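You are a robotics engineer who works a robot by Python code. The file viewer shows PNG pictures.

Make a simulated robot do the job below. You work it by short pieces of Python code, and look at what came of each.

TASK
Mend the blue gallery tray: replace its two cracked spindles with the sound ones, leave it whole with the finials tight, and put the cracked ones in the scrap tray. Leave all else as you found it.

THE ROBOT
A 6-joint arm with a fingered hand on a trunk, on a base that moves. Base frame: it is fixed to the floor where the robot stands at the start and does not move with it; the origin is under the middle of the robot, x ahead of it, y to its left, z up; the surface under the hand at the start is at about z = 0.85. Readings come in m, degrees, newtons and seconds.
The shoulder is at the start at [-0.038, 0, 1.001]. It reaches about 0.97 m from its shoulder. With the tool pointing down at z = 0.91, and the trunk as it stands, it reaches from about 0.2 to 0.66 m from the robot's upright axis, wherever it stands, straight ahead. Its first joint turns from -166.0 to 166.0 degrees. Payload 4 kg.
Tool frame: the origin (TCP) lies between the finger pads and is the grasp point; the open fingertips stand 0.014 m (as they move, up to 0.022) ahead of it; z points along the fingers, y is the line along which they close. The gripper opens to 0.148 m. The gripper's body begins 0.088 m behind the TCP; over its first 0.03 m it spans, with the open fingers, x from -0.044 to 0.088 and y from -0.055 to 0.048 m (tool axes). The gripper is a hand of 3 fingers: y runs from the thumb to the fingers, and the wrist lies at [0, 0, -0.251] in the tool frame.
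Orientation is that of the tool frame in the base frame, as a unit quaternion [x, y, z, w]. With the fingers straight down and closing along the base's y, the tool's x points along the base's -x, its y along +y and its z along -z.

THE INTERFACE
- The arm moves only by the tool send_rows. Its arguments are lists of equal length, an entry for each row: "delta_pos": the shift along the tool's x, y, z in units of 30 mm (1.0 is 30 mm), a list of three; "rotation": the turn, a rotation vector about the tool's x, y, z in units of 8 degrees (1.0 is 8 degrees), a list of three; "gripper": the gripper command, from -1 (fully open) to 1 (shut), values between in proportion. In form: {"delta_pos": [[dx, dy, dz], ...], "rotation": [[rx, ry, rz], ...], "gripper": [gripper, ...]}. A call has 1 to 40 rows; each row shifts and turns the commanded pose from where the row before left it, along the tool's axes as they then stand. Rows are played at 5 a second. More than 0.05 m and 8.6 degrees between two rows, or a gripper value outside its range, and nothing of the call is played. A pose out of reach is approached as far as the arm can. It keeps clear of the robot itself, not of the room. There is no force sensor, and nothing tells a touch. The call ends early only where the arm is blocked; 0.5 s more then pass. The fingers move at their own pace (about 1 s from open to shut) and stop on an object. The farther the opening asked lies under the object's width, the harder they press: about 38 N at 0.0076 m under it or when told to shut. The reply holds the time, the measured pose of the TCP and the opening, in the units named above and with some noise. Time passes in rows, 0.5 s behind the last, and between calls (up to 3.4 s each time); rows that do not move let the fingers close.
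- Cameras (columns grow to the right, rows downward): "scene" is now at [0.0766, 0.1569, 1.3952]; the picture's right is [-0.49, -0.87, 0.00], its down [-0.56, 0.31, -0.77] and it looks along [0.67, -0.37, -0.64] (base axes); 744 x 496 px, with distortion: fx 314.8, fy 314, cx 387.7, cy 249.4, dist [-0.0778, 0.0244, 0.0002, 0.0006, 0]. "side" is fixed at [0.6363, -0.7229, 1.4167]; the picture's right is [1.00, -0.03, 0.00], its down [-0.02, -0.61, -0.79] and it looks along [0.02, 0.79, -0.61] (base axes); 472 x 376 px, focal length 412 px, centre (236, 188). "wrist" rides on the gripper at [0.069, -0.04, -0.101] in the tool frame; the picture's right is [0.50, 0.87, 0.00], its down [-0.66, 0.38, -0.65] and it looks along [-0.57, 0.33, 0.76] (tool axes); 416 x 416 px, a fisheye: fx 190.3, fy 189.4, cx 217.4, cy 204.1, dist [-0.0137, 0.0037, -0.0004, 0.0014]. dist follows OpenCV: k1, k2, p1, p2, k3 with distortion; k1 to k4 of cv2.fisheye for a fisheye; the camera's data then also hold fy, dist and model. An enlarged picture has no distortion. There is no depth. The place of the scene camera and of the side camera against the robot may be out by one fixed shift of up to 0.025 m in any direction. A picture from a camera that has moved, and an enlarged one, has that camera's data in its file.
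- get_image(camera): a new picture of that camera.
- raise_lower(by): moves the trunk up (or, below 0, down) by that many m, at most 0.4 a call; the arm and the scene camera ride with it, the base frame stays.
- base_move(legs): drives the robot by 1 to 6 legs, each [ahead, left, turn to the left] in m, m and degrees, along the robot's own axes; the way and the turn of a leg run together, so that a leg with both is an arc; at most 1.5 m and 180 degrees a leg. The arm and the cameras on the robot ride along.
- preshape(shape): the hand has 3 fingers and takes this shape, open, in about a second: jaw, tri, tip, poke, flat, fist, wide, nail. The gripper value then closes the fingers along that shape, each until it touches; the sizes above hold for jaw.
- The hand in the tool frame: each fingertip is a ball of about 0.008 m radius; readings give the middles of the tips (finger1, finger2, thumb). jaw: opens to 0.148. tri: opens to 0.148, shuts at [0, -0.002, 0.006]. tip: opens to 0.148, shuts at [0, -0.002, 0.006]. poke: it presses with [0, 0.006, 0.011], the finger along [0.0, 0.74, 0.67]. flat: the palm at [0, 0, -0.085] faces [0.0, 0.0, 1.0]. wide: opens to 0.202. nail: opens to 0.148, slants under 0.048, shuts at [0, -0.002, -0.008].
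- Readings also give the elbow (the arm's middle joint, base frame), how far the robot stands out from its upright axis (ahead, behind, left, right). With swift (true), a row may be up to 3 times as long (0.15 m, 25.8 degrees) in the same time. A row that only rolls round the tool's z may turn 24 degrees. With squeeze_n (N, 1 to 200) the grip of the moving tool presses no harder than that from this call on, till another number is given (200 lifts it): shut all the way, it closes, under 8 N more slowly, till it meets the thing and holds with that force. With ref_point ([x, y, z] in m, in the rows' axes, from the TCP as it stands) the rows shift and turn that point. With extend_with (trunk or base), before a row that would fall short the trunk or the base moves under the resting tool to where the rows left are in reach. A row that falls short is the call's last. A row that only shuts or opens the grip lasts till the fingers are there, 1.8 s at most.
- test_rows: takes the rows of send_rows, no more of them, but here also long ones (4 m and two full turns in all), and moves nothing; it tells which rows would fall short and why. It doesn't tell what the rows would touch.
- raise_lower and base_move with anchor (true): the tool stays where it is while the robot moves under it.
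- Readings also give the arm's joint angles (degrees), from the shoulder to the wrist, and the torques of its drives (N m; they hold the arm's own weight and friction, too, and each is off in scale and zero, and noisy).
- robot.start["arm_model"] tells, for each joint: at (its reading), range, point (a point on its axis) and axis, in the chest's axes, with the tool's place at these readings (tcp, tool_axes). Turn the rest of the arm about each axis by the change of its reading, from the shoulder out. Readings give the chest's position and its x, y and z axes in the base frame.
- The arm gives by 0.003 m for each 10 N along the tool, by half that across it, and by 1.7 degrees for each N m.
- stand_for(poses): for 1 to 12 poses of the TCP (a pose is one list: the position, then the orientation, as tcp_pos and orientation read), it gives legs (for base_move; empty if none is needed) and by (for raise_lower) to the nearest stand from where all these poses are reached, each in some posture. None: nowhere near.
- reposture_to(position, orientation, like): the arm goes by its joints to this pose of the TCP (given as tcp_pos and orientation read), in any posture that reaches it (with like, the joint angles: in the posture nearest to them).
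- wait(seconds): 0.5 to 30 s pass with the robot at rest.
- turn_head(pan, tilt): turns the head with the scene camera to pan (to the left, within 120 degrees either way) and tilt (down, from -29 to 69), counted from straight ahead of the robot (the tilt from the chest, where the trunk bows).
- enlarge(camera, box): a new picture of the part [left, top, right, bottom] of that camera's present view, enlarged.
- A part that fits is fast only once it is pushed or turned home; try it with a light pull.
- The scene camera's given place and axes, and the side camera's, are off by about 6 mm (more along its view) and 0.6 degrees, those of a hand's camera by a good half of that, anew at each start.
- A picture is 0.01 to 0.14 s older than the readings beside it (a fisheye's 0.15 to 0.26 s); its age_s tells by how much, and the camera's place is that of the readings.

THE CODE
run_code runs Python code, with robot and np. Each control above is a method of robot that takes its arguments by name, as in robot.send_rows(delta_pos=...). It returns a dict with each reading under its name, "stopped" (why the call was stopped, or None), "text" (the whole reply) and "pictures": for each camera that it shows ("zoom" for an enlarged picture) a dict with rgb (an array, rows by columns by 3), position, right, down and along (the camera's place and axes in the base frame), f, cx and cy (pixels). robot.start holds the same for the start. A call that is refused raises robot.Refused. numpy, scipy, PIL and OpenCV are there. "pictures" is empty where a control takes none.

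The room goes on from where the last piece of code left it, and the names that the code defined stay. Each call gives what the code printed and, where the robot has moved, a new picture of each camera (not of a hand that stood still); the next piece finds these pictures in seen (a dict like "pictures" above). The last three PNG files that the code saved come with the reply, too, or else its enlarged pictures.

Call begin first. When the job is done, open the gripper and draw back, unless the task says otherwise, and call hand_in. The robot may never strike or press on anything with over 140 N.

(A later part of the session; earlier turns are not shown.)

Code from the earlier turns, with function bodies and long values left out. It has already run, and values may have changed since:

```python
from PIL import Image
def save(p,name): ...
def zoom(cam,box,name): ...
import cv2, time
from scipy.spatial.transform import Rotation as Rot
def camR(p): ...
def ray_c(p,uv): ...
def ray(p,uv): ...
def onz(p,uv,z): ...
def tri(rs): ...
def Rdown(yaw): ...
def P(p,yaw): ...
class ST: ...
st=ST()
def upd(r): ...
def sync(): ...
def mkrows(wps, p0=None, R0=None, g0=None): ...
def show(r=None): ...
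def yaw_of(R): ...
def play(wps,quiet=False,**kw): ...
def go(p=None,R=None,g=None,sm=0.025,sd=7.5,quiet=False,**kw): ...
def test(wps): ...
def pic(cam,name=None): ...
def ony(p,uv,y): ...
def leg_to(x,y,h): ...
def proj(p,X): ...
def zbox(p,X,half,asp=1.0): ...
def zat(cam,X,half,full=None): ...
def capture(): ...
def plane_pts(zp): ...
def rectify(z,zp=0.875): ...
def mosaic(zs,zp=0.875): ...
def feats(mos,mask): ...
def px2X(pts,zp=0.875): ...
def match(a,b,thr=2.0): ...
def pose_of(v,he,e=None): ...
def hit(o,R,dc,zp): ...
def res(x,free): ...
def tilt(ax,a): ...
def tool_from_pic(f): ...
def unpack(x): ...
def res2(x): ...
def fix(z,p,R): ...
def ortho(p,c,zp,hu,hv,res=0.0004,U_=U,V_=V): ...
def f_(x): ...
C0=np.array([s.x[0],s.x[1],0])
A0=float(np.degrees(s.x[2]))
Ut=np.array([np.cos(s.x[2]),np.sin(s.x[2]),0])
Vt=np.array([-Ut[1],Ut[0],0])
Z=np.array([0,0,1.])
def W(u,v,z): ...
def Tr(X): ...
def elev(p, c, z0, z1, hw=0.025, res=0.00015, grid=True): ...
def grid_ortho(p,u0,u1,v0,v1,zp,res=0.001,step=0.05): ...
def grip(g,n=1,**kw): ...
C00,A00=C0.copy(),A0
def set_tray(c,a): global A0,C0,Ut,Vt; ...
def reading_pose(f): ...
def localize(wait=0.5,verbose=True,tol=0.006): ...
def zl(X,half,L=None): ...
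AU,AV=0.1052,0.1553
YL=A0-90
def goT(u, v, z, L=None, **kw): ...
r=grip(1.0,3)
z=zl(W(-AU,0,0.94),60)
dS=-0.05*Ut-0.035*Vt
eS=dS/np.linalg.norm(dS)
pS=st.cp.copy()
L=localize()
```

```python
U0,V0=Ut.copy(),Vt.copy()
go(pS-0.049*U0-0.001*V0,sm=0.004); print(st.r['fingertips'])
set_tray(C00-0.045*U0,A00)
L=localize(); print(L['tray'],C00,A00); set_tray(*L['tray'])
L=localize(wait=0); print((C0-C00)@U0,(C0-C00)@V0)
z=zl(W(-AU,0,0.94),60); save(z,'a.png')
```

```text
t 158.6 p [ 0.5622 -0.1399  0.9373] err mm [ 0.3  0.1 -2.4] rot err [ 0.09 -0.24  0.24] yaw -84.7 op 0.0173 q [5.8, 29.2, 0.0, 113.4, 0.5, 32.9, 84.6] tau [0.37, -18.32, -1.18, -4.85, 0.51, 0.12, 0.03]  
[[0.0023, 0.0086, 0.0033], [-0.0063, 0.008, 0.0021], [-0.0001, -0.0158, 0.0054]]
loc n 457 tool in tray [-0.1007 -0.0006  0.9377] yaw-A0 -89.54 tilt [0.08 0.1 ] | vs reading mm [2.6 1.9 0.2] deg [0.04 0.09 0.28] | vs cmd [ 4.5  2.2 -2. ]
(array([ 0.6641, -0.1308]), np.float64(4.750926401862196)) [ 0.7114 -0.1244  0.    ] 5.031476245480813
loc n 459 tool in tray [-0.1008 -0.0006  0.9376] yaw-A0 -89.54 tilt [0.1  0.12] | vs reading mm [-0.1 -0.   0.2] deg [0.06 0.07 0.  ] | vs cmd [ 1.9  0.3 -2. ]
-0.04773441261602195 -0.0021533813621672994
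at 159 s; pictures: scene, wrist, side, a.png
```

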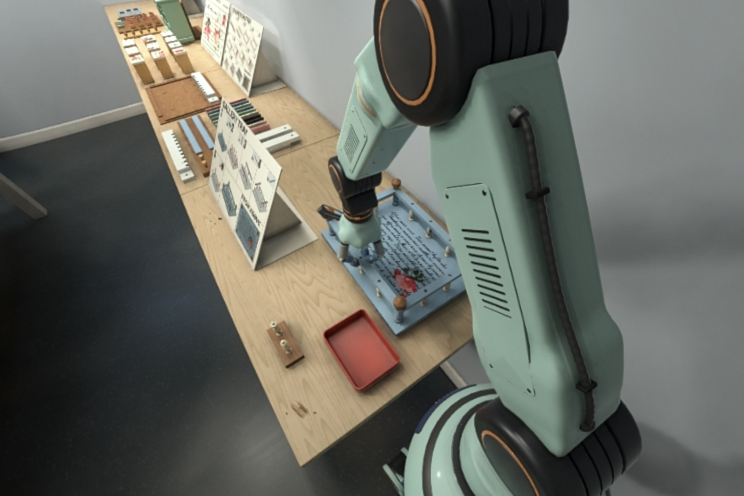

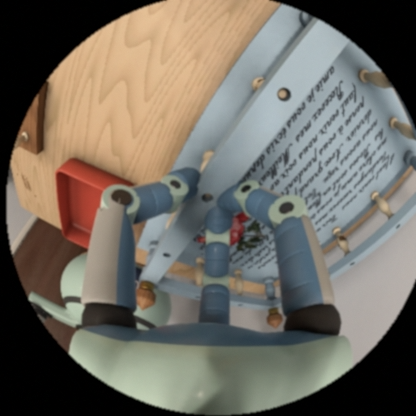

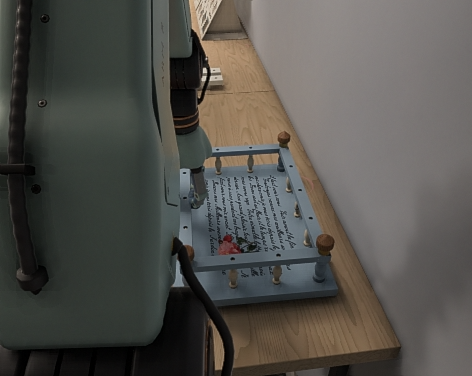

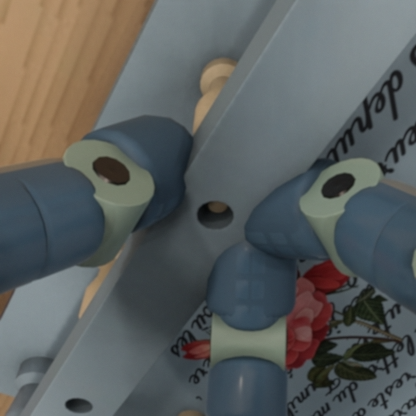

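```python
r=grip(0.3,5); print(r['opening'],r['fingertips'])
L=localize(); set_tray(*L['tray']); L=localize(wait=0)
goT(-AU+0.006,0,0.940,sm=0.008)
L=localize()
ims=[]
for g in (0.45,0.52,0.58,0.64,0.70):
    r=grip(g,5,squeeze_n=200); print(g,round(0.074*(1-g),4),r['opening'],r['fingertips'],r['joint torques'])
    L['f']=pic('wrist'); ims.append(zl(W(-AU,0,0.94),50)['rgb'])
r=grip(0.3,5)
r=grip(1.0,1,squeeze_n=4); print(r['clock'],r['opening'],r['fingertips']); r=grip(1.0,5); print(r['clock'],r['opening'],r['fingertips'])
L['f']=pic('wrist'); ims.append(zl(W(-AU,0,0.94),50)['rgb'])
r=grip(1.0,10); print(r['clock'],r['opening'],r['fingertips'])
Image.fromarray(np.vstack([np.hstack(ims[:3]),np.hstack(ims[3:])])).save('a.png')
```

```text
0.0526 [[0.0298, 0.0167, 0.0066], [-0.0301, 0.0169, 0.0063], [0.0003, -0.034, 0.0052]]
loc n 559 tool in tray [-0.1021 -0.      0.9383] yaw-A0 -89.59 tilt [0.21 0.15] | vs reading mm [-1.1 -0.   0. ] deg [ 0.11  0.   -0.04] | vs cmd [ 0.4  0.8 -1.4]
loc n 538 tool in tray [-0.102  -0.0001  0.9384] yaw-A0 -89.57 tilt [0.15 0.16] | vs reading mm [ 0.1 -0.1  0.2] deg [0.12 0.06 0.02] | vs cmd [ 1.6  0.7 -1.3]
t 162.3 p [ 0.565  -0.1382  0.9391] err mm [ 0.3  1.5 -2.2] rot err [ 0.09 -0.24  0.24] yaw -84.7 op 0.0526 q [6.0, 29.1, 0.0, 113.2, 0.6, 33.2, 84.3] tau [2.35, -17.71, -0.93, -4.22, 0.04, 0.05, 0.0]  
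loc n 551 tool in tray [-0.0993  0.0005  0.9395] yaw-A0 -89.55 tilt [0.12 0.15] | vs reading mm [ 0.4 -0.1  0.5] deg [0.06 0.14 0.07] | vs cmd [ 1.5  1.2 -1.8]
0.45 0.0407 0.0407 [[0.0241, 0.0132, 0.0064], [-0.0246, 0.0138, 0.006], [0.0006, -0.028, 0.006]] [2.54, -18.23, -1.33, -4.18, 0.05, -0.06, 0.0]
0.52 0.0355 0.0341 [[0.0221, 0.0128, 0.0058], [-0.0225, 0.0134, 0.0062], [0.0002, -0.0261, 0.0057]] [2.44, -18.47, -0.93, -4.23, 0.0, -0.01, 0.0]
0.58 0.0311 0.0296 [[0.0169, 0.0111, 0.0061], [-0.018, 0.011, 0.0053], [-0.0003, -0.0227, 0.0063]] [2.25, -17.56, -0.47, -4.08, 0.05, 0.06, 0.04]
0.64 0.0266 0.029 [[0.0146, 0.0095, 0.0034], [-0.0144, 0.0099, 0.0036], [-0.0003, -0.0218, 0.0044]] [1.84, -18.27, -0.91, -4.27, 0.06, -0.1, 0.04]
0.7 0.0222 0.0264 [[0.0069, 0.0087, 0.0014], [-0.0084, 0.0083, 0.0022], [0.0003, -0.0216, 0.0044]] [1.28, -19.41, -1.15, -4.79, 0.33, -0.05, 0.04]
173.8 0.0258 [[0.0146, 0.0104, 0.0073], [-0.0201, 0.0124, 0.0048], [0.0003, -0.0231, 0.0063]]
175.3 0.0209 [[0.0076, 0.0082, 0.0073], [-0.0157, 0.0101, 0.0052], [0.0006, -0.0213, 0.007]]
177.4 0.021 [[0.0076, 0.0082, 0.0073], [-0.017, 0.01, 0.0038], [-0.0003, -0.0231, 0.0059]]
at 177 s; pictures: scene, wrist, side, a.png
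```

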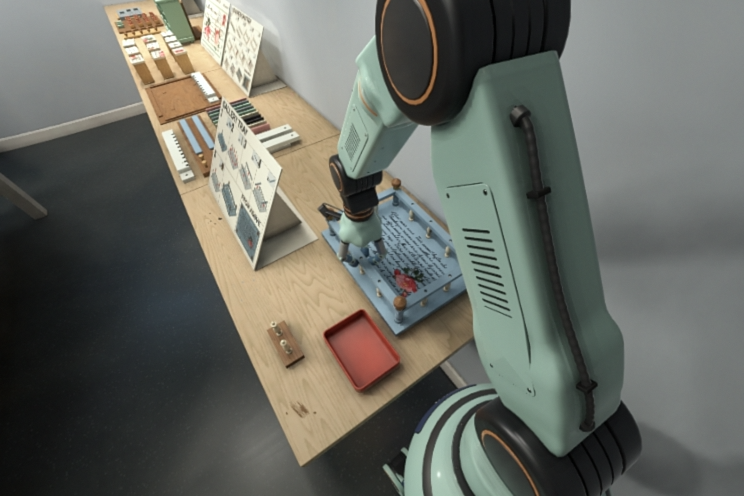

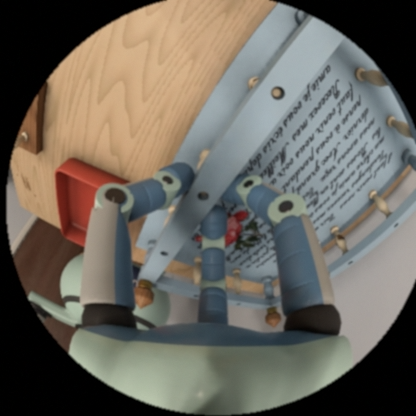

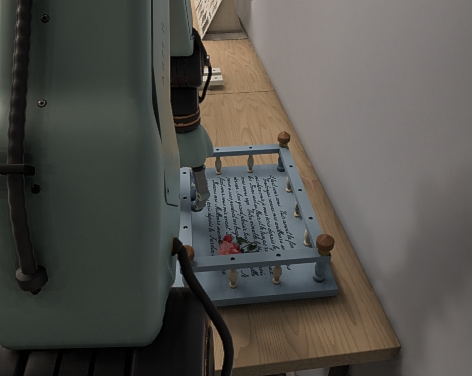

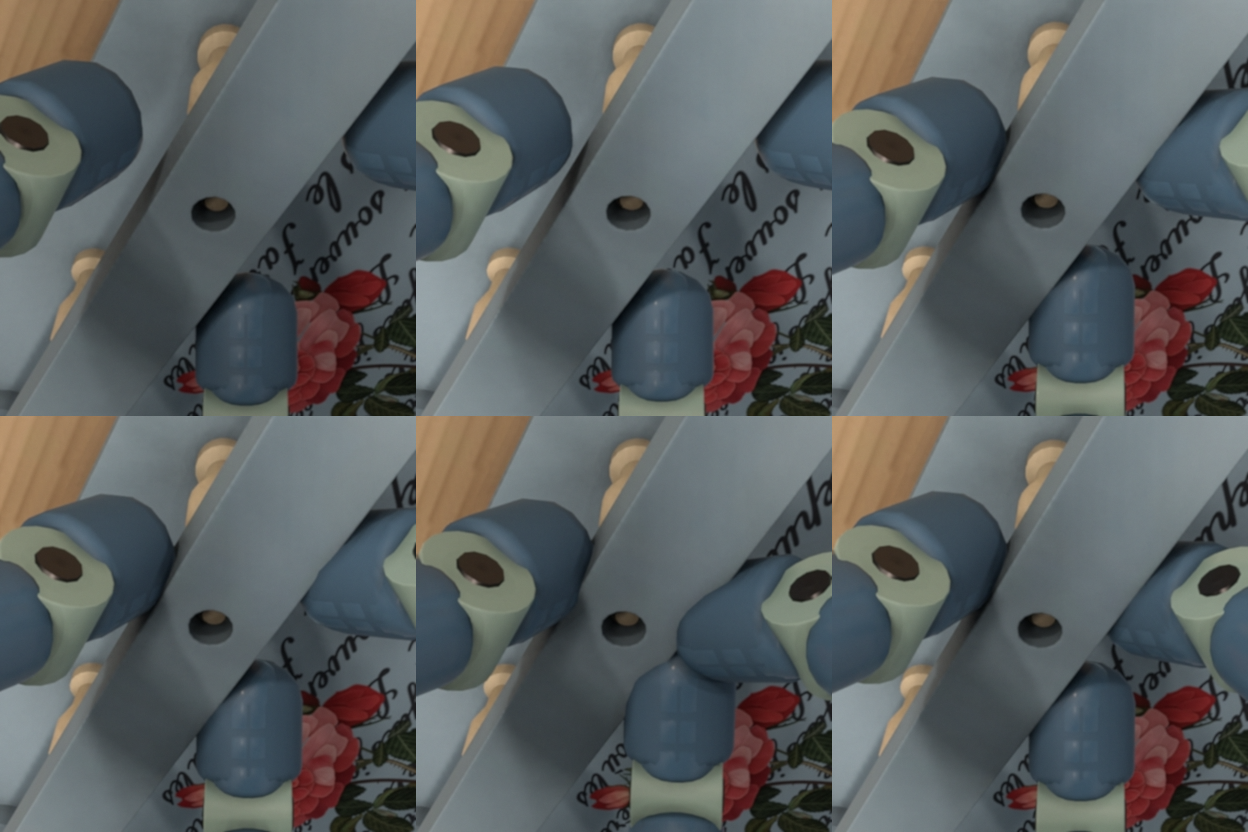

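```python
r=grip(0.25,5,squeeze_n=200)
go(st.cp+[0,0,0.09],sm=0.015)
def W0(u,v,z): return C00+u*U0+v*V0+z*Z
def Tr0(X): X=np.array(X)-C00; return np.array([X@U0,X@V0,X[2]])
tv=[]
for (u,v,z_,y) in [(-0.22,-0.03,1.03,-110),(-0.29,0.02,0.99,-150),(-0.30,-0.06,0.99,-200+25),(-0.30,-0.05,0.99,-60),(-0.31,-0.02,0.99,20),(-0.33,-0.08,0.99,90),(-0.28,-0.08,0.99,140)]:
    y=max(y,-150)
    go(W0(u,v,z_),Rdown(y)); upd(robot.wait(seconds=0.5))
    f=pic('wrist'); p,R=reading_pose(f); ff=fix(f,p,R)
    d=dict(p=p,R=R,f=f,ff=ff)
    for n,X,h in [('tab',W0(-0.28,0.03,0.85),55),('s1',W0(-0.39,-0.03,0.89),40),('s2',W0(-0.39,-0.085,0.89),40)]:
        uv=proj(ff,X)
        if np.hypot(uv[0]-217,uv[1]-204)<175 and uv[1]<300: d[n]=zl(X,h,d)
    tv.append(d)
print([list(d)[4:] for d in tv])
Image.fromarray(np.vstack([np.hstack([cv2.resize(d[n]['rgb'],(200,200)) if n in d else np.zeros((200,200,3),np.uint8) for d in tv]) for n in ('tab','s1','s2')])).save('a.png')
```

```text
t 181.0 p [ 0.5649 -0.1395  1.0309] err mm [ 0.2  0.2 -0.4] rot err [ 0.18 -0.32  0.24] yaw -84.7 op 0.0548 q [6.0, 19.0, 0.0, 110.7, 0.4, 45.8, 84.5] tau [2.32, -15.49, -0.93, -5.57, 0.0, 0.09, 0.06]  
t 182.3 p [ 0.4937 -0.1733  1.0275] err mm [-1.2  0.3 -2.5] rot err [ 0.07 -0.09  0.21] yaw -109.8 op 0.0548 q [-3.6, 16.0, 0.0, 116.2, -0.5, 43.3, 119.7] tau [2.08, -14.82, -0.85, -5.36, 0.09, 0.06, 0.05]  
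t 184.4 p [ 0.4213 -0.1296  0.9888] err mm [ 0.5  0.4 -1.2] rot err [ 0.09 -0.33  0.13] yaw -149.9 op 0.0548 q [-11.3, 27.1, 0.0, 105.6, -1.8, 43.0, 168.3] tau [1.84, -17.52, -1.07, -5.19, 0.1, -0.05, 0.02]  
t 186.1 p [ 0.4187 -0.2102  0.9877] err mm [ 0.8  0.3 -2.3] rot err [ 0.14 -0.08  0.13] yaw -149.9 op 0.0548 q [-14.8, 18.8, 0.0, 121.0, -1.9, 35.9, 172.0] tau [2.32, -15.25, -0.95, -4.87, 0.02, 0.01, 0.03]  
t 189.3 p [ 0.4178 -0.1995  0.9877] err mm [ 0.8  1.1 -2.3] rot err [-0.06 -0.1   0.16] yaw -59.8 op 0.0548 q [-14.7, 19.9, 0.0, 119.1, -2.0, 36.8, 81.9] tau [1.66, -15.83, -0.88, -4.42, 0.03, -0.04, 0.05]  
t 192.5 p [ 0.4044 -0.17    0.9879] err mm [ 0.   1.6 -2.1] rot err [ 0.    0.   -0.08] yaw 19.9 op 0.0548 q [-14.8, 23.4, 0.0, 112.8, -1.8, 39.6, 2.0] tau [2.04, -17.06, -0.95, -4.71, 0.0, -0.07, 0.09]  
t 195.3 p [ 0.3897 -0.2331  0.9884] err mm [-0.  -0.  -1.6] rot err [0.08 0.08 0.  ] yaw 90.0 op 0.0548 q [-19.9, 17.8, 0.0, 122.7, -2.4, 35.5, -62.4] tau [2.0, -14.39, -1.04, -4.78, 0.07, 0.04, 0.07]  
t 197.7 p [ 0.4405 -0.2294  0.9885] err mm [ 1.  -0.7 -1.5] rot err [ 0.11 -0.04  0.01] yaw 140.0 op 0.0548 q [-12.8, 15.9, 0.0, 125.7, -1.5, 34.2, -120.2] tau [2.11, -14.49, -0.92, -3.86, 0.07, -0.08, 0.04]  
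[['tab', 's1', 's2'], ['tab', 's1', 's2'], ['tab', 's1', 's2'], ['tab', 's1', 's2'], ['tab', 's1', 's2'], ['tab', 's1', 's2'], ['tab', 's1', 's2']]
at 198 s; pictures: scene, wrist, side, a.png
```

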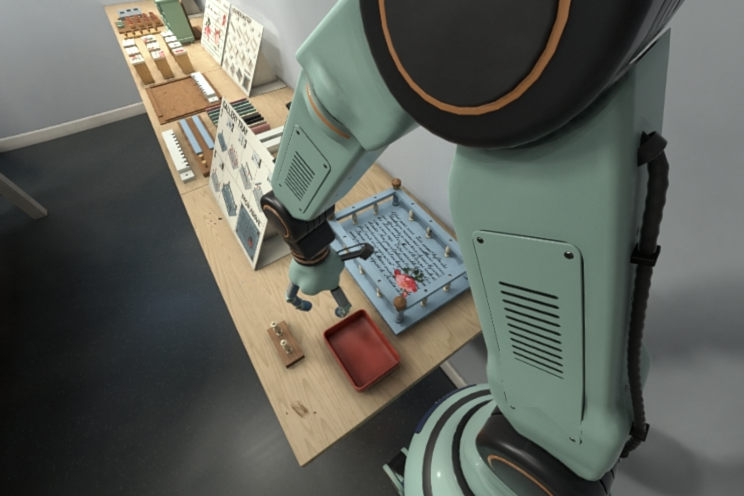

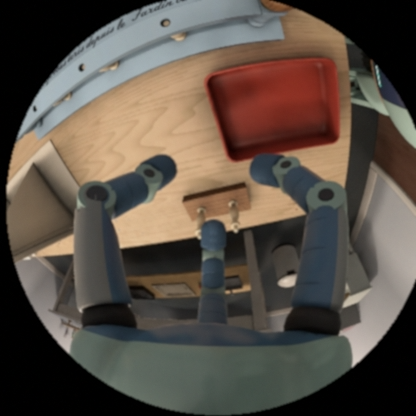

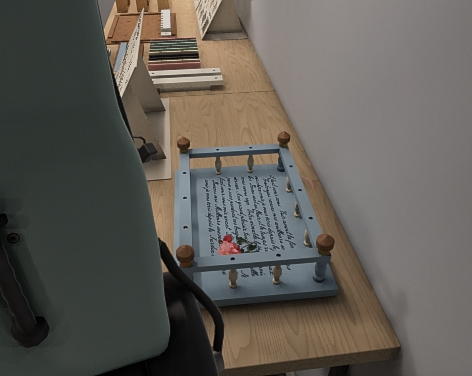

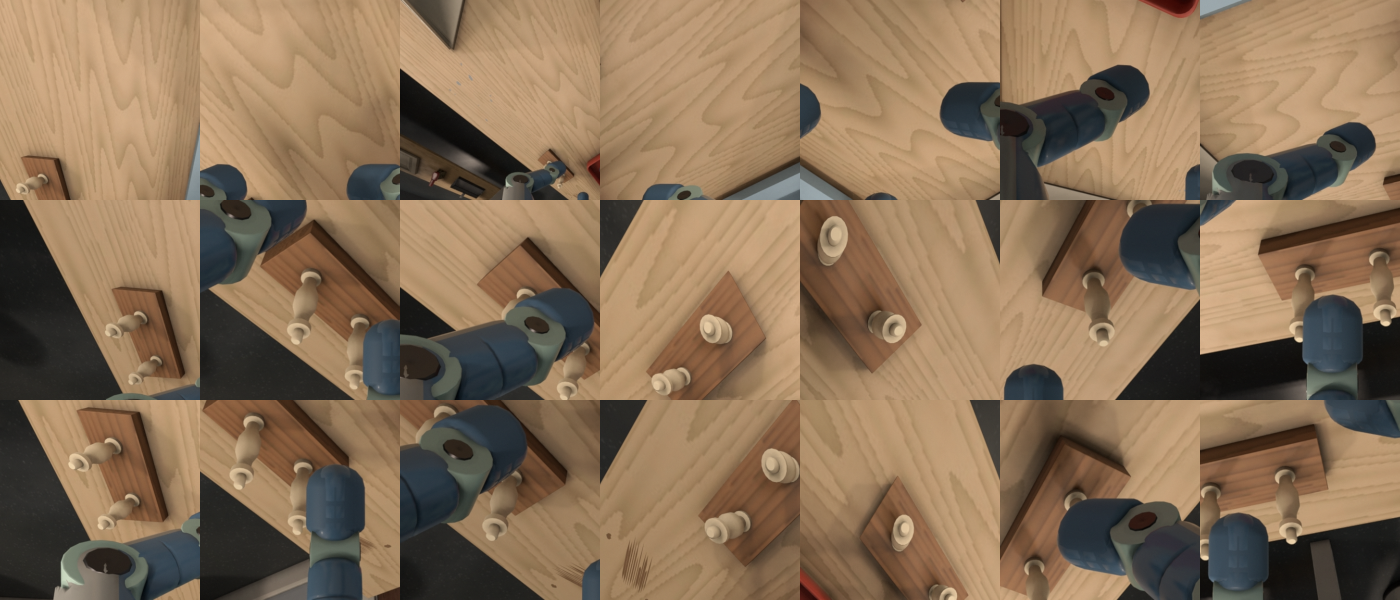

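```python
def hp(im):
    g=cv2.cvtColor(im,cv2.COLOR_RGB2GRAY).astype(np.float32); return cv2.GaussianBlur(g,(0,0),1)-cv2.GaussianBlur(g,(0,0),6)
for a,b in [(0,3),(1,3),(1,4),(0,4),(3,6),(1,6)]:
    sc_=[]
    zs=np.arange(0.84,0.862,0.0005)
    for zp in zs:
        A=hp(ortho(tv[a]['tab'],W0(-0.275,0.03,0),zp,0.035,0.04,0.0004,U0,V0)); B=hp(ortho(tv[b]['tab'],W0(-0.275,0.03,0),zp,0.035,0.04,0.0004,U0,V0))
        A=np.clip(A,-6,6);B=np.clip(B,-6,6)
        sc_.append((A*B).sum()/np.sqrt((A*A).sum()*(B*B).sum()))
    print(a,b,zs[np.argmax(sc_)],np.max(sc_))
k=416/200
t1=tri([ray(tv[1]['s1'],np.array([97,139])*k),ray(tv[3]['s1'],np.array([108,126])*k),ray(tv[4]['s1'],np.array([98,128])*k),ray(tv[5]['s1'],np.array([103,140])*k)])
t2=tri([ray(tv[2]['s2'],np.array([91,135])*k),ray(tv[3]['s2'],np.array([111,133])*k),ray(tv[4]['s2'],np.array([104,126])*k),ray(tv[6]['s2'],np.array([92,139])*k)])
print(t1,Tr0(t1[0]),t2,Tr0(t2[0]))
Image.fromarray(np.hstack([elev(tv[i][n],t[0],0.845,0.94) for i,n,t in [(1,'s1',t1),(5,'s1',t1),(2,'s2',t2),(6,'s2',t2)]])).save('a.png')
```

```text
0 3 0.8524999999999986 0.9521633
1 3 0.8534999999999985 0.96456885
1 4 0.8509999999999988 0.82368815
0 4 0.8504999999999988 0.85553646
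3 6 0.8524999999999986 0.39593723
1 6 0.8519999999999986 0.39353803
(array([ 0.3254, -0.1886,  0.9222]), [0.0009, 0.0012, 0.0009, 0.0004]) [-0.3901 -0.03    0.9222] (array([ 0.3311, -0.2383,  0.923 ]), [0.0002, 0.0009, 0.0009, 0.0003]) [-0.3889 -0.0801  0.923 ]
at 198 s; pictures: a.png
```

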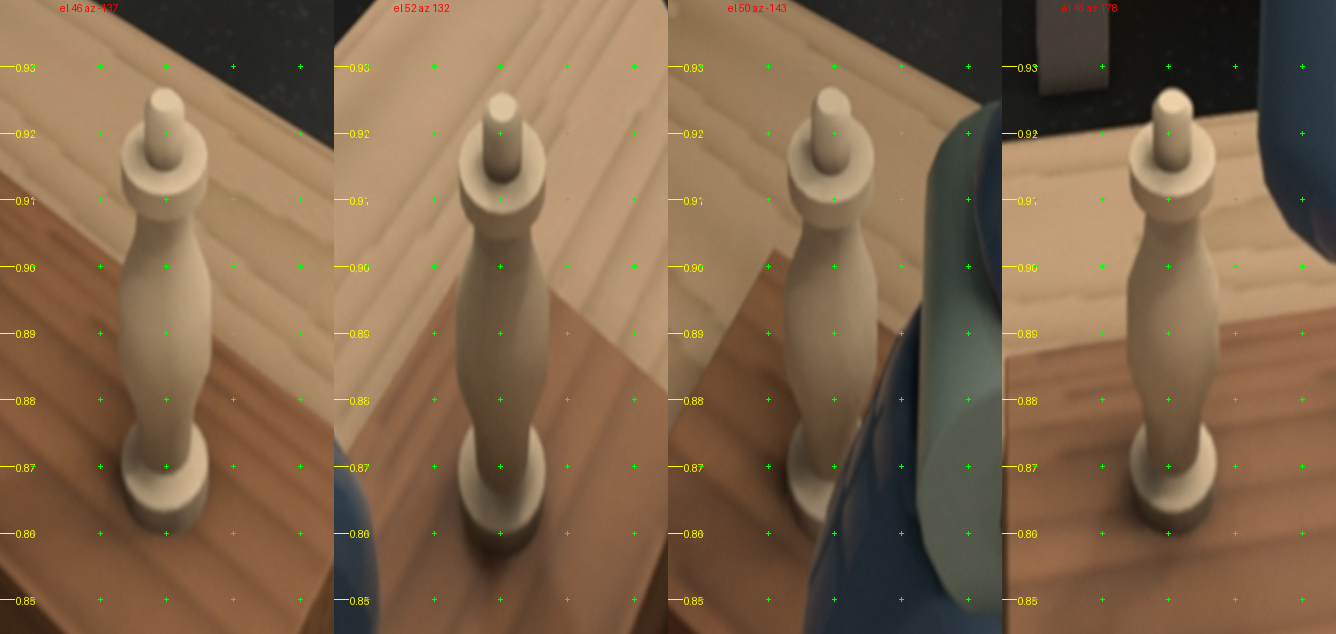

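```python
ZT=0.852; SP=[t1[0].copy(),t2[0].copy()]
go(st.cp*[1,1,0]+1.04*Z)
go(W(-AU,-AV,1.04),Rdown(30),g=0.35)
go(W(-AU,-AV,1.0),Rdown(-60),sm=0.015)
L=localize()
z=zl(W(-AU,-AV,0.96),45); save(z,'a.png')
Image.fromarray(elev(z,W(-AU,-AV,0),0.92,1.0,res=0.0001)).save('b.png')
```

```text
t 199.0 p [ 0.4366 -0.2305  1.0382] err mm [-2.9 -1.8 -1.8] rot err [ 0.25  0.03 -0.13] yaw 139.9 op 0.0548 q [-13.5, 10.0, 0.0, 123.5, -1.4, 42.3, -119.6] tau [2.45, -12.55, -1.06, -5.13, 0.05, 0.09, -0.01]  
t 202.4 p [ 0.5725 -0.2945  1.0388] err mm [-0.8 -0.3 -1.2] rot err [-0.08 -0.14 -0.09] yaw 29.9 op 0.0488 q [7.5, -0.8, 0.0, 138.3, 0.7, 38.3, -32.2] tau [2.19, -8.27, -0.93, -4.87, -0.01, 0.09, 0.11]  
t 205.2 p [ 0.5736 -0.2928  0.9971] err mm [ 0.3  1.4 -2.9] rot err [ 0.16  0.04 -0.1 ] yaw -60.1 op 0.0488 q [7.7, 5.2, 0.0, 140.5, 1.2, 29.9, 57.3] tau [2.74, -10.76, -1.33, -3.75, 0.01, -0.09, 0.09]  
loc n 541 tool in tray [-0.1041 -0.1545  0.998 ] yaw-A0 -64.75 tilt [0.03 0.19] | vs reading mm [1.1 0.1 0.2] deg [ 0.07 -0.06  0.09] | vs cmd [ 1.   0.9 -2. ]
at 206 s; pictures: scene, wrist, side, a.png, b.png
```

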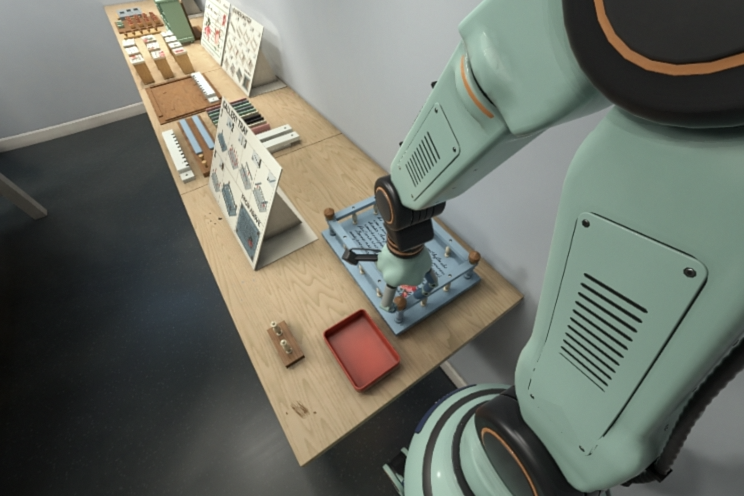

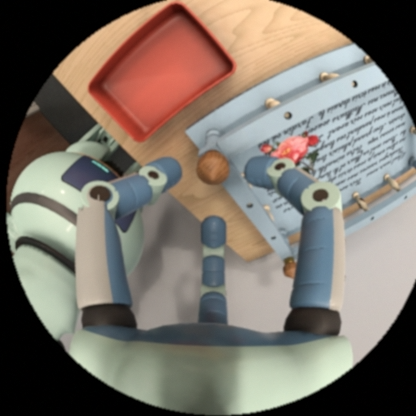

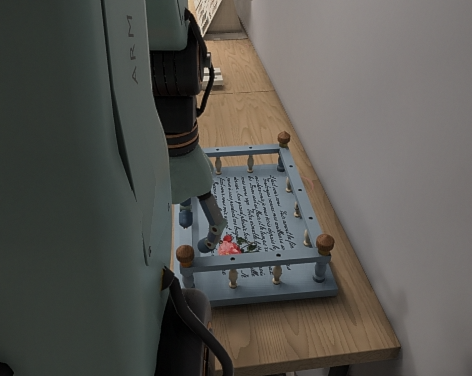

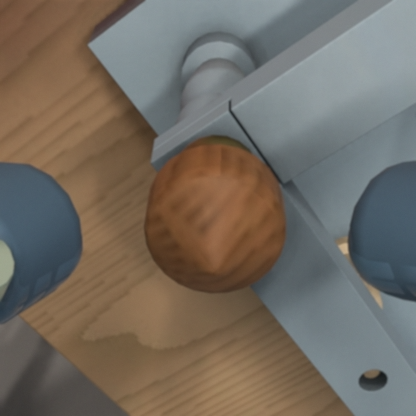

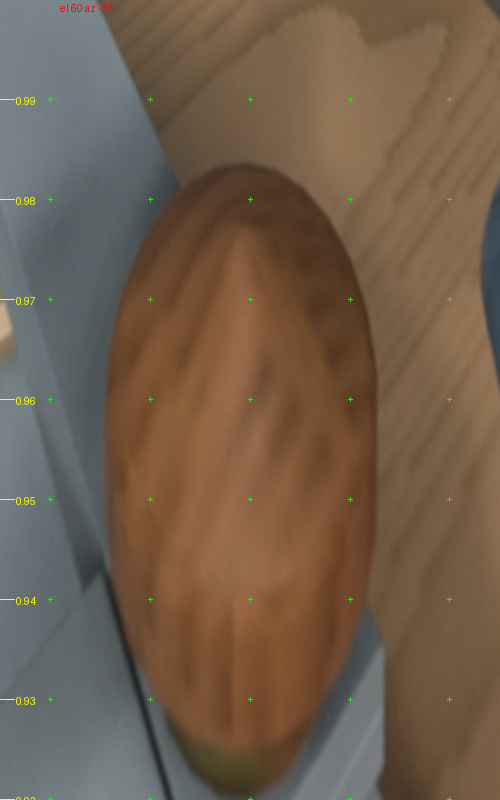

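```python
AU,AV=0.105,0.155
CORN=[(AU,AV),(AU,-AV),(-AU,-AV),(-AU,AV)]
go(R=Rdown(-120))
goT(-AU,-AV,0.9645,sm=0.008)
L=localize()
ims=[zl(W(-AU,-AV,0.96),45)['rgb']]
r=grip(1.0,1,squeeze_n=20); r=grip(1.0,3); show(); print(r['fingertips'])
L=localize(); ims.append(zl(W(-AU,-AV,0.96),45)['rgb'])
go(R=Rdown(-105),sd=3); print(st.r['fingertips'])
L=localize(); ims.append(zl(W(-AU,-AV,0.96),45)['rgb'])
Image.fromarray(np.hstack(ims)).save('a.png')
```

```text
t 207.6 p [ 0.572  -0.2931  0.9989] err mm [-1.3  1.1 -1.1] rot err [ 0.1   0.06 -0.25] yaw -120.3 op 0.0488 q [7.8, 5.0, 0.0, 140.4, 1.3, 30.2, 117.0] tau [2.44, -9.71, -0.86, -3.5, 0.02, -0.09, 0.03]  
t 209.0 p [ 0.5703 -0.2937  0.9655] err mm [-2.2  1.1 -1. ] rot err [0.1  0.06 0.  ] yaw -120.0 op 0.0488 q [7.3, 10.7, 0.0, 141.6, 1.5, 23.3, 117.0] tau [2.77, -10.86, -1.05, -2.65, 0.09, -0.09, 0.03]  
loc n 561 tool in tray [-0.1061 -0.1537  0.9652] yaw-A0 -124.56 tilt [-0.02  0.07] | vs reading mm [1.4 1.6 0.1] deg [ 0.   -0.02  0.18] | vs cmd [-0.2  2.1 -1.3]
t 211.7 p [ 0.5705 -0.2935  0.9652] err mm [-2.   1.3 -1.3] rot err [0.1  0.06 0.  ] yaw -120.0 op 0.0219 q [7.3, 10.7, 0.0, 141.6, 1.5, 23.3, 117.0] tau [2.32, -11.83, -0.71, -3.39, 0.05, 0.05, 0.02]  
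[[0.0166, 0.0093, 0.0055], [-0.0165, 0.0093, 0.006], [-0.0006, -0.0176, 0.0047]]
loc n 559 tool in tray [-0.106  -0.1536  0.9649] yaw-A0 -124.55 tilt [-0.    0.06] | vs reading mm [1.4 1.5 0.2] deg [-0.01 -0.03  0.19] | vs cmd [-0.1  2.2 -1.6]
t 213.5 p [ 0.5726 -0.2938  0.9644] err mm [ 0.1  1.  -2.1] rot err [ 0.43  0.19 -0.27] yaw -105.3 op 0.0217 q [7.7, 10.5, 0.0, 142.0, 1.8, 22.8, 101.7] tau [2.43, -12.2, -1.05, -2.05, -0.13, 0.51, -0.04]  
[[0.0143, 0.0099, 0.0045], [-0.0169, 0.0073, 0.0069], [-0.0006, -0.0176, 0.0047]]
loc n 617 tool in tray [-0.1058 -0.1536  0.9647] yaw-A0 -110.12 tilt [-0.07  0.36] | vs reading mm [0.  1.1 0.1] deg [-0.04 -0.08 -0.04] | vs cmd [ 0.1  2.2 -1.8]
at 214 s; pictures: scene, wrist, side, a.png
```

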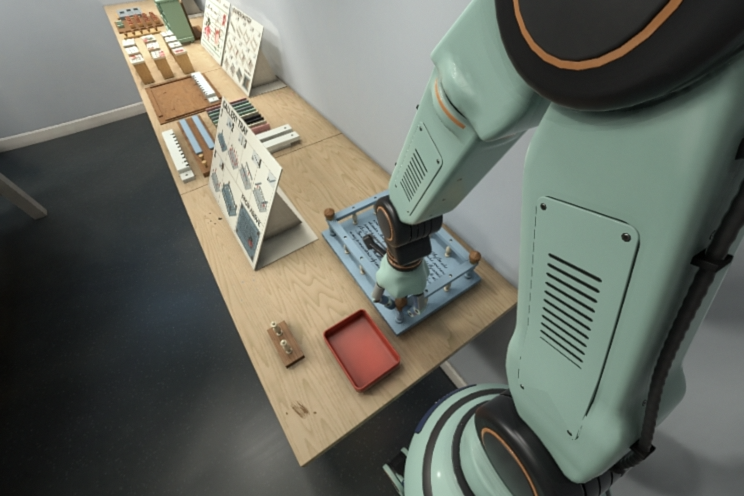

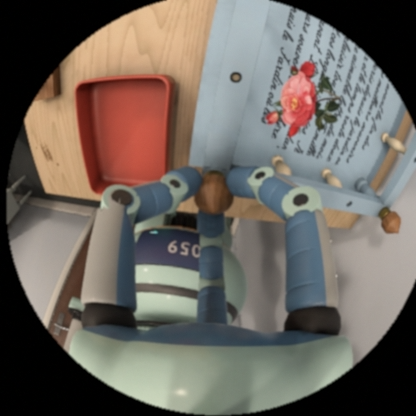

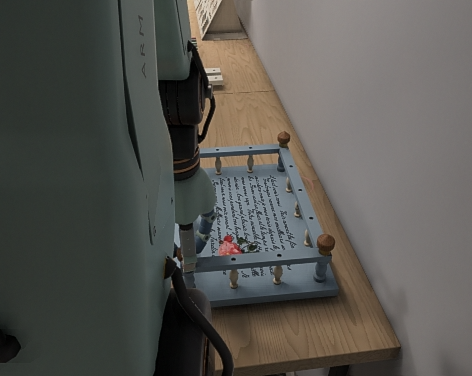

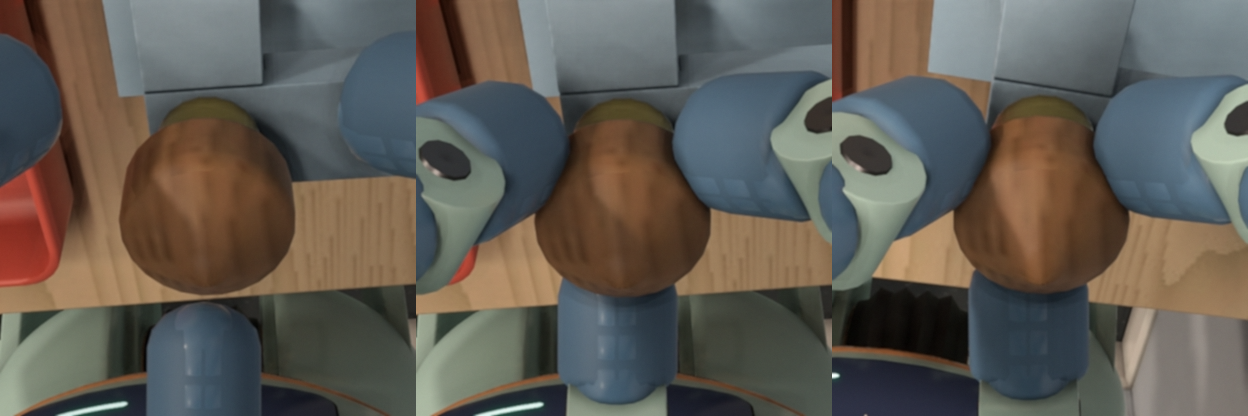

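```python
def zt(half=40,off=(0,0,0.004),f=None):
    # fixed close-up of the grasp point
    f=f or pic('wrist'); p,R=reading_pose(f); ff=fix(f,np.zeros(3),Rot.identity())
    z=robot.enlarge(camera='wrist',box=zbox(ff,off,half))['pictures']['zoom']; z['full']=f
    return z
ims=[zt()['rgb']]
for y in (-60,-15,30,75,120):
    go(R=Rdown(y),sd=6); print(st.r['fingertips']); ims.append(zt()['rgb'])
L=localize()
Image.fromarray(np.vstack([np.hstack(ims[:3]),np.hstack(ims[3:])])).save('a.png')
```

```text
t 215.9 p [ 0.5733 -0.295   0.9638] err mm [ 0.8 -0.2 -2.7] rot err [0.11 0.2  0.16] yaw -59.8 op 0.0218 q [7.8, 10.6, 0.0, 141.9, 2.0, 23.2, 56.0] tau [2.61, -12.29, -0.95, -5.49, -0.04, -0.49, 0.01]  
[[0.016, 0.0081, 0.0055], [-0.0159, 0.0094, 0.0051], [-0.0006, -0.0176, 0.0047]]
t 217.7 p [ 0.5738 -0.2953  0.964 ] err mm [ 1.3 -0.5 -2.5] rot err [-0.21  0.14  0.05] yaw -14.9 op 0.0218 q [7.7, 10.6, 0.0, 141.8, 1.5, 23.6, 11.7] tau [2.4, -12.22, -1.1, -5.22, -0.11, -0.42, 0.0]  
[[0.016, 0.0081, 0.0055], [-0.0165, 0.0092, 0.0049], [-0.0006, -0.0176, 0.0047]]
t 219.7 p [ 0.5736 -0.2949  0.9642] err mm [ 1.1 -0.1 -2.3] rot err [ 0.22  0.06 -0.09] yaw 29.9 op 0.022 q [7.7, 10.4, 0.0, 142.0, 1.5, 23.1, -33.1] tau [2.28, -13.27, -0.94, -5.69, -0.13, -0.79, 0.01]  
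[[0.016, 0.0089, 0.0051], [-0.0165, 0.0092, 0.0049], [-0.0006, -0.0176, 0.0047]]
t 221.7 p [ 0.5738 -0.2946  0.9652] err mm [ 1.3  0.2 -1.3] rot err [-0.07  0.09  0.14] yaw 75.1 op 0.0215 q [7.8, 10.5, 0.0, 141.8, 1.8, 23.5, -78.8] tau [2.14, -11.52, -1.09, -2.68, 0.14, 0.16, 0.04]  
[[0.016, 0.0089, 0.0051], [-0.0176, 0.0091, 0.0052], [-0.0006, -0.0176, 0.0047]]
t 223.7 p [ 0.5729 -0.2944  0.9657] err mm [ 0.4  0.4 -0.8] rot err [ 0.1  -0.06 -0.16] yaw 119.8 op 0.0216 q [7.6, 10.4, 0.0, 141.9, 1.4, 23.2, -122.9] tau [1.15, -10.89, -0.99, -1.54, 0.12, 0.48, 0.0]  
[[0.016, 0.0089, 0.0051], [-0.0176, 0.0091, 0.0052], [-0.0006, -0.0176, 0.0047]]
loc n 412 tool in tray [-0.1041 -0.1545  0.9654] yaw-A0 115.27 tilt [0.06 0.22] | vs reading mm [1.3 0.9 0.9] deg [0.11 0.01 0.2 ] | vs cmd [ 1.9  1.4 -1. ]
at 224 s; pictures: scene, wrist, side, a.png
```

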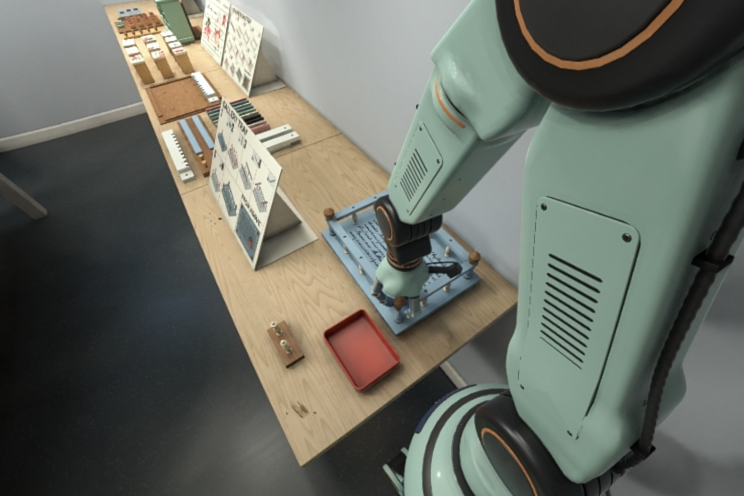

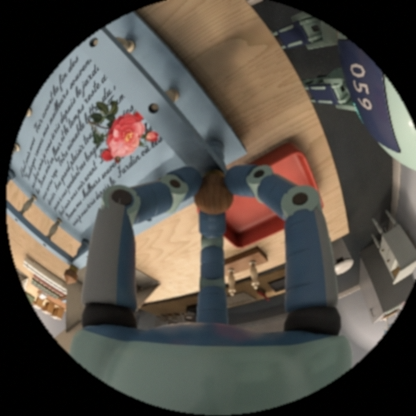

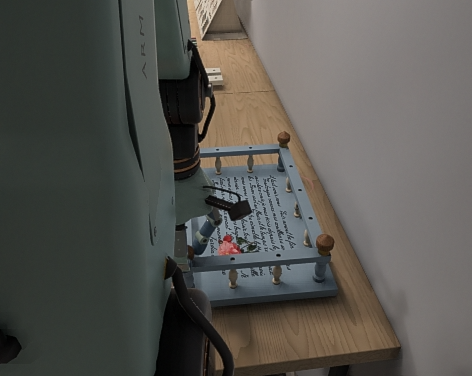

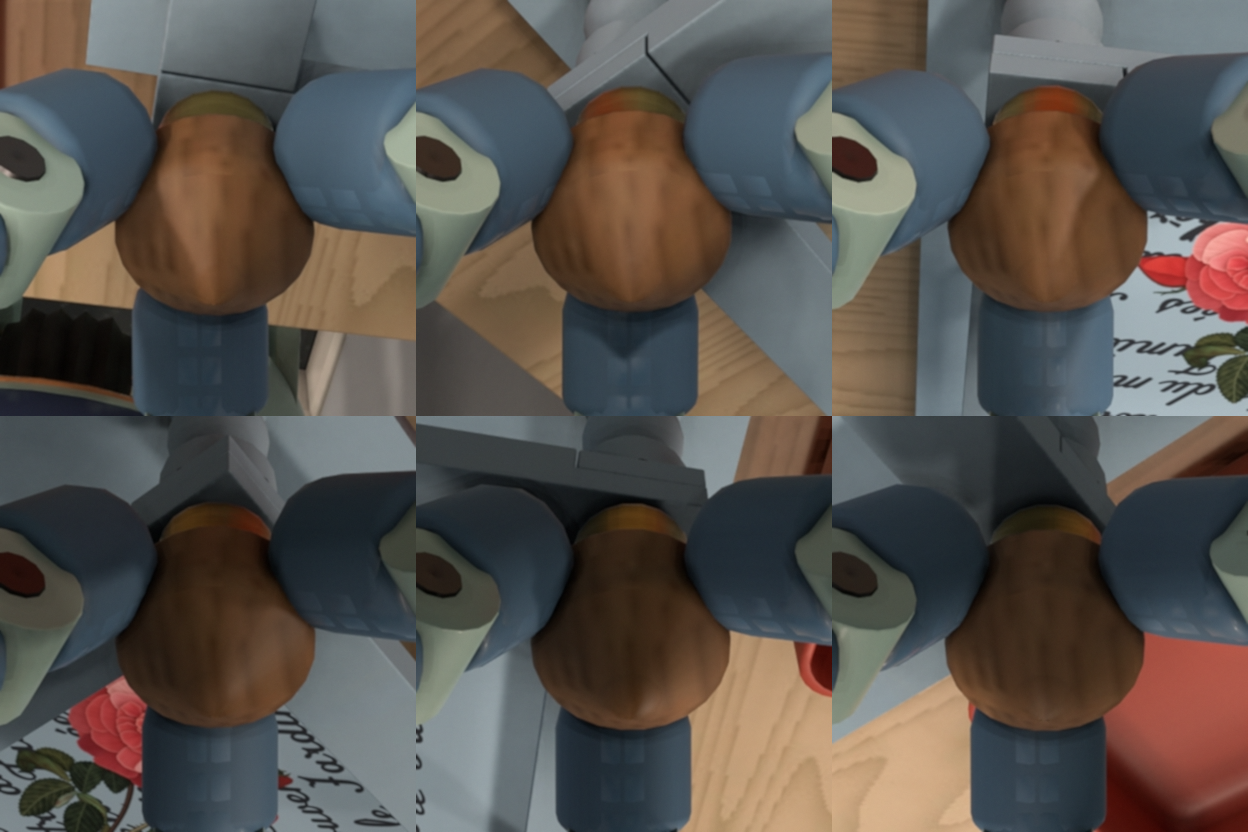

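```python
sz=lambda: zat('side',W(-0.03,-AV,0.90),50)['rgb']
a0=sz(); i0=zt()['rgb']
go(st.cp+[0,0,0.003],sm=0.001); L=localize()
a1=sz(); i1=zt()['rgb']
Image.fromarray(np.vstack([np.hstack([a0,a1]),np.hstack([cv2.resize(i0,(472,472)),cv2.resize(i1,(472,472))])])).save('a.png')
```

```text
t 225.1 p [ 0.5713 -0.2938  0.966 ] err mm [-1.2  1.  -3.5] rot err [ 0.04 -0.16 -0.16] yaw 119.8 op 0.021 q [7.6, 10.5, 0.0, 141.7, 1.3, 23.4, -122.7] tau [2.51, -13.95, -1.29, -3.8, 0.04, 0.05, 0.0]  
loc n 400 tool in tray [-0.1039 -0.1543  0.9656] yaw-A0 115.27 tilt [0.11 0.15] | vs reading mm [ 2.   0.9 -0.6] deg [ 0.02 -0.01  0.24] | vs cmd [ 2.   1.6 -3.8]
at 226 s; pictures: scene, wrist, side, a.png
```

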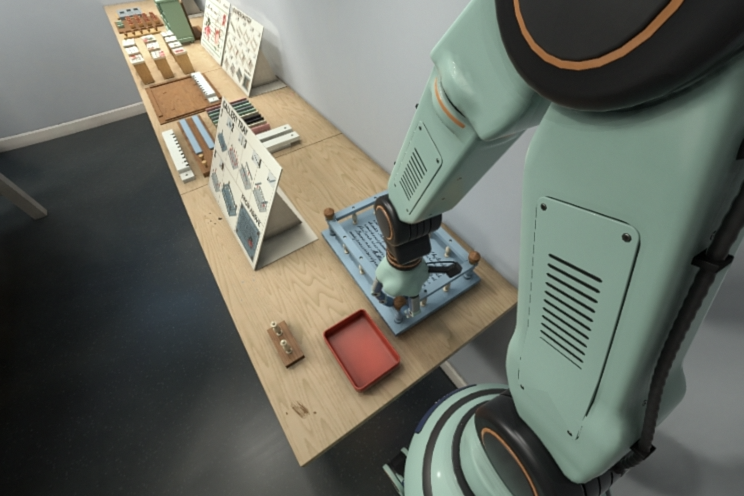

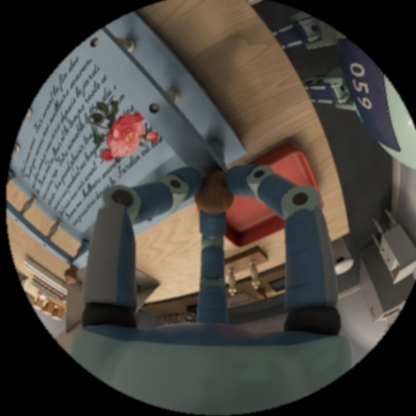

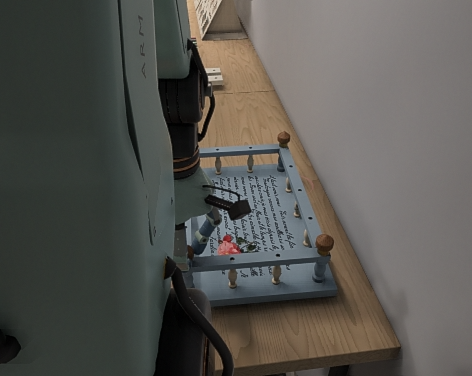

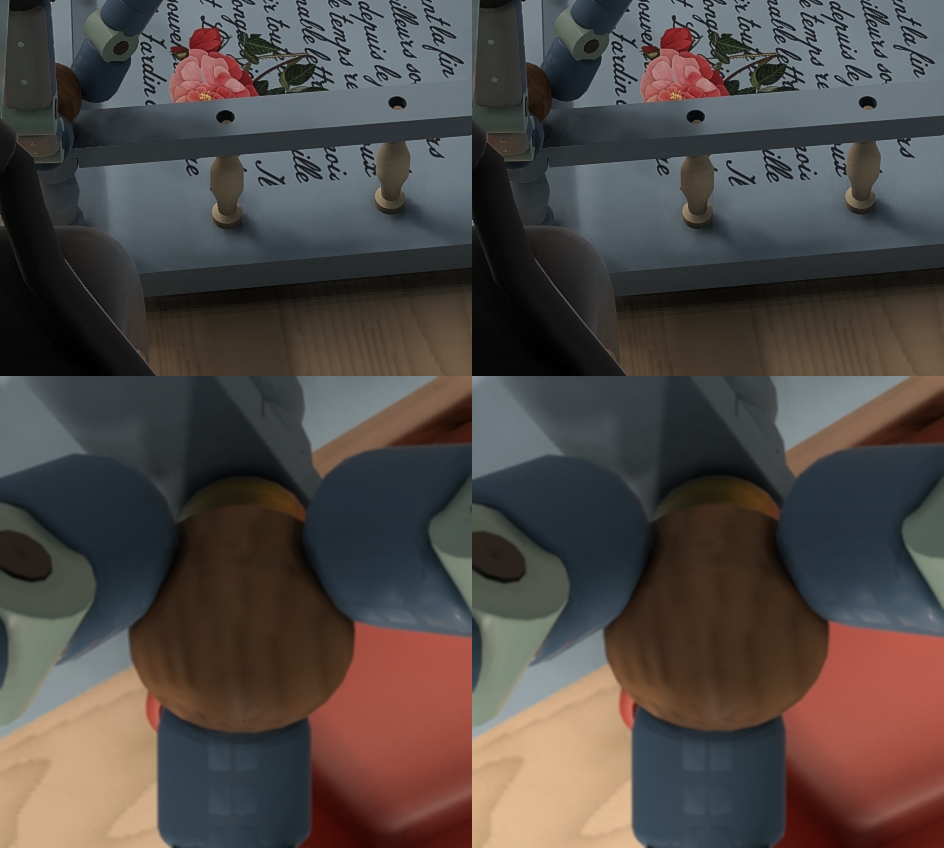

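```python
go(st.cp-[0,0,0.002],sm=0.001)
r=grip(0.35,4)
L=localize()
e1=elev(zl(W(-AU,-AV,0.96),40),W(-AU,-AV,0),0.92,1.0,res=0.00012)
go(R=Rdown(0),sd=15); go(R=Rdown(-120),sd=15)
L=localize()
e2=elev(zl(W(-AU,-AV,0.96),40),W(-AU,-AV,0),0.92,1.0,res=0.00012)
s_=zat('side',W(-AU,-AV,0.95),30)['rgb']
Image.fromarray(np.hstack([e1,e2])).save('a.png'); Image.fromarray(s_).save('b.png')
```

```text
t 226.3 p [ 0.5715 -0.2936  0.9658] err mm [-1.   1.2 -1.7] rot err [ 0.2  -0.11 -0.26] yaw 119.7 op 0.0217 q [7.6, 10.5, 0.0, 141.7, 1.4, 23.3, -122.8] tau [2.34, -11.92, -0.77, -3.62, -0.04, 0.11, -0.01]  
loc n 345 tool in tray [-0.1039 -0.1542  0.9658] yaw-A0 115.27 tilt [0.07 0.1 ] | vs reading mm [ 1.9  1.  -0.4] deg [-0.05  0.03  0.23] | vs cmd [ 2.   1.8 -1.6]
t 230.7 p [ 0.5714 -0.2943  0.9665] err mm [-1.1  0.5 -1. ] rot err [ 0.23 -0.23 -0.34] yaw -0.3 op 0.0491 q [7.5, 10.3, 0.0, 141.8, 1.0, 23.3, -2.3] tau [2.65, -11.79, -1.14, -3.02, -0.01, 0.02, 0.01]  
t 232.6 p [ 0.5732 -0.294   0.9638] err mm [ 0.7  0.8 -3.7] rot err [ 0.    0.   -0.25] yaw -120.3 op 0.0491 q [7.6, 10.6, 0.0, 141.8, 1.5, 23.3, 117.0] tau [2.0, -11.41, -0.49, -2.88, -0.08, -0.09, 0.02]  
loc n 547 tool in tray [-0.1036 -0.1551  0.9653] yaw-A0 -124.54 tilt [0.02 0.06] | vs reading mm [1.2 0.9 1.1] deg [-0.02 -0.    0.17] | vs cmd [ 2.4  0.9 -2.2]
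at 233 s; pictures: scene, wrist, side, a.png, b.png
```

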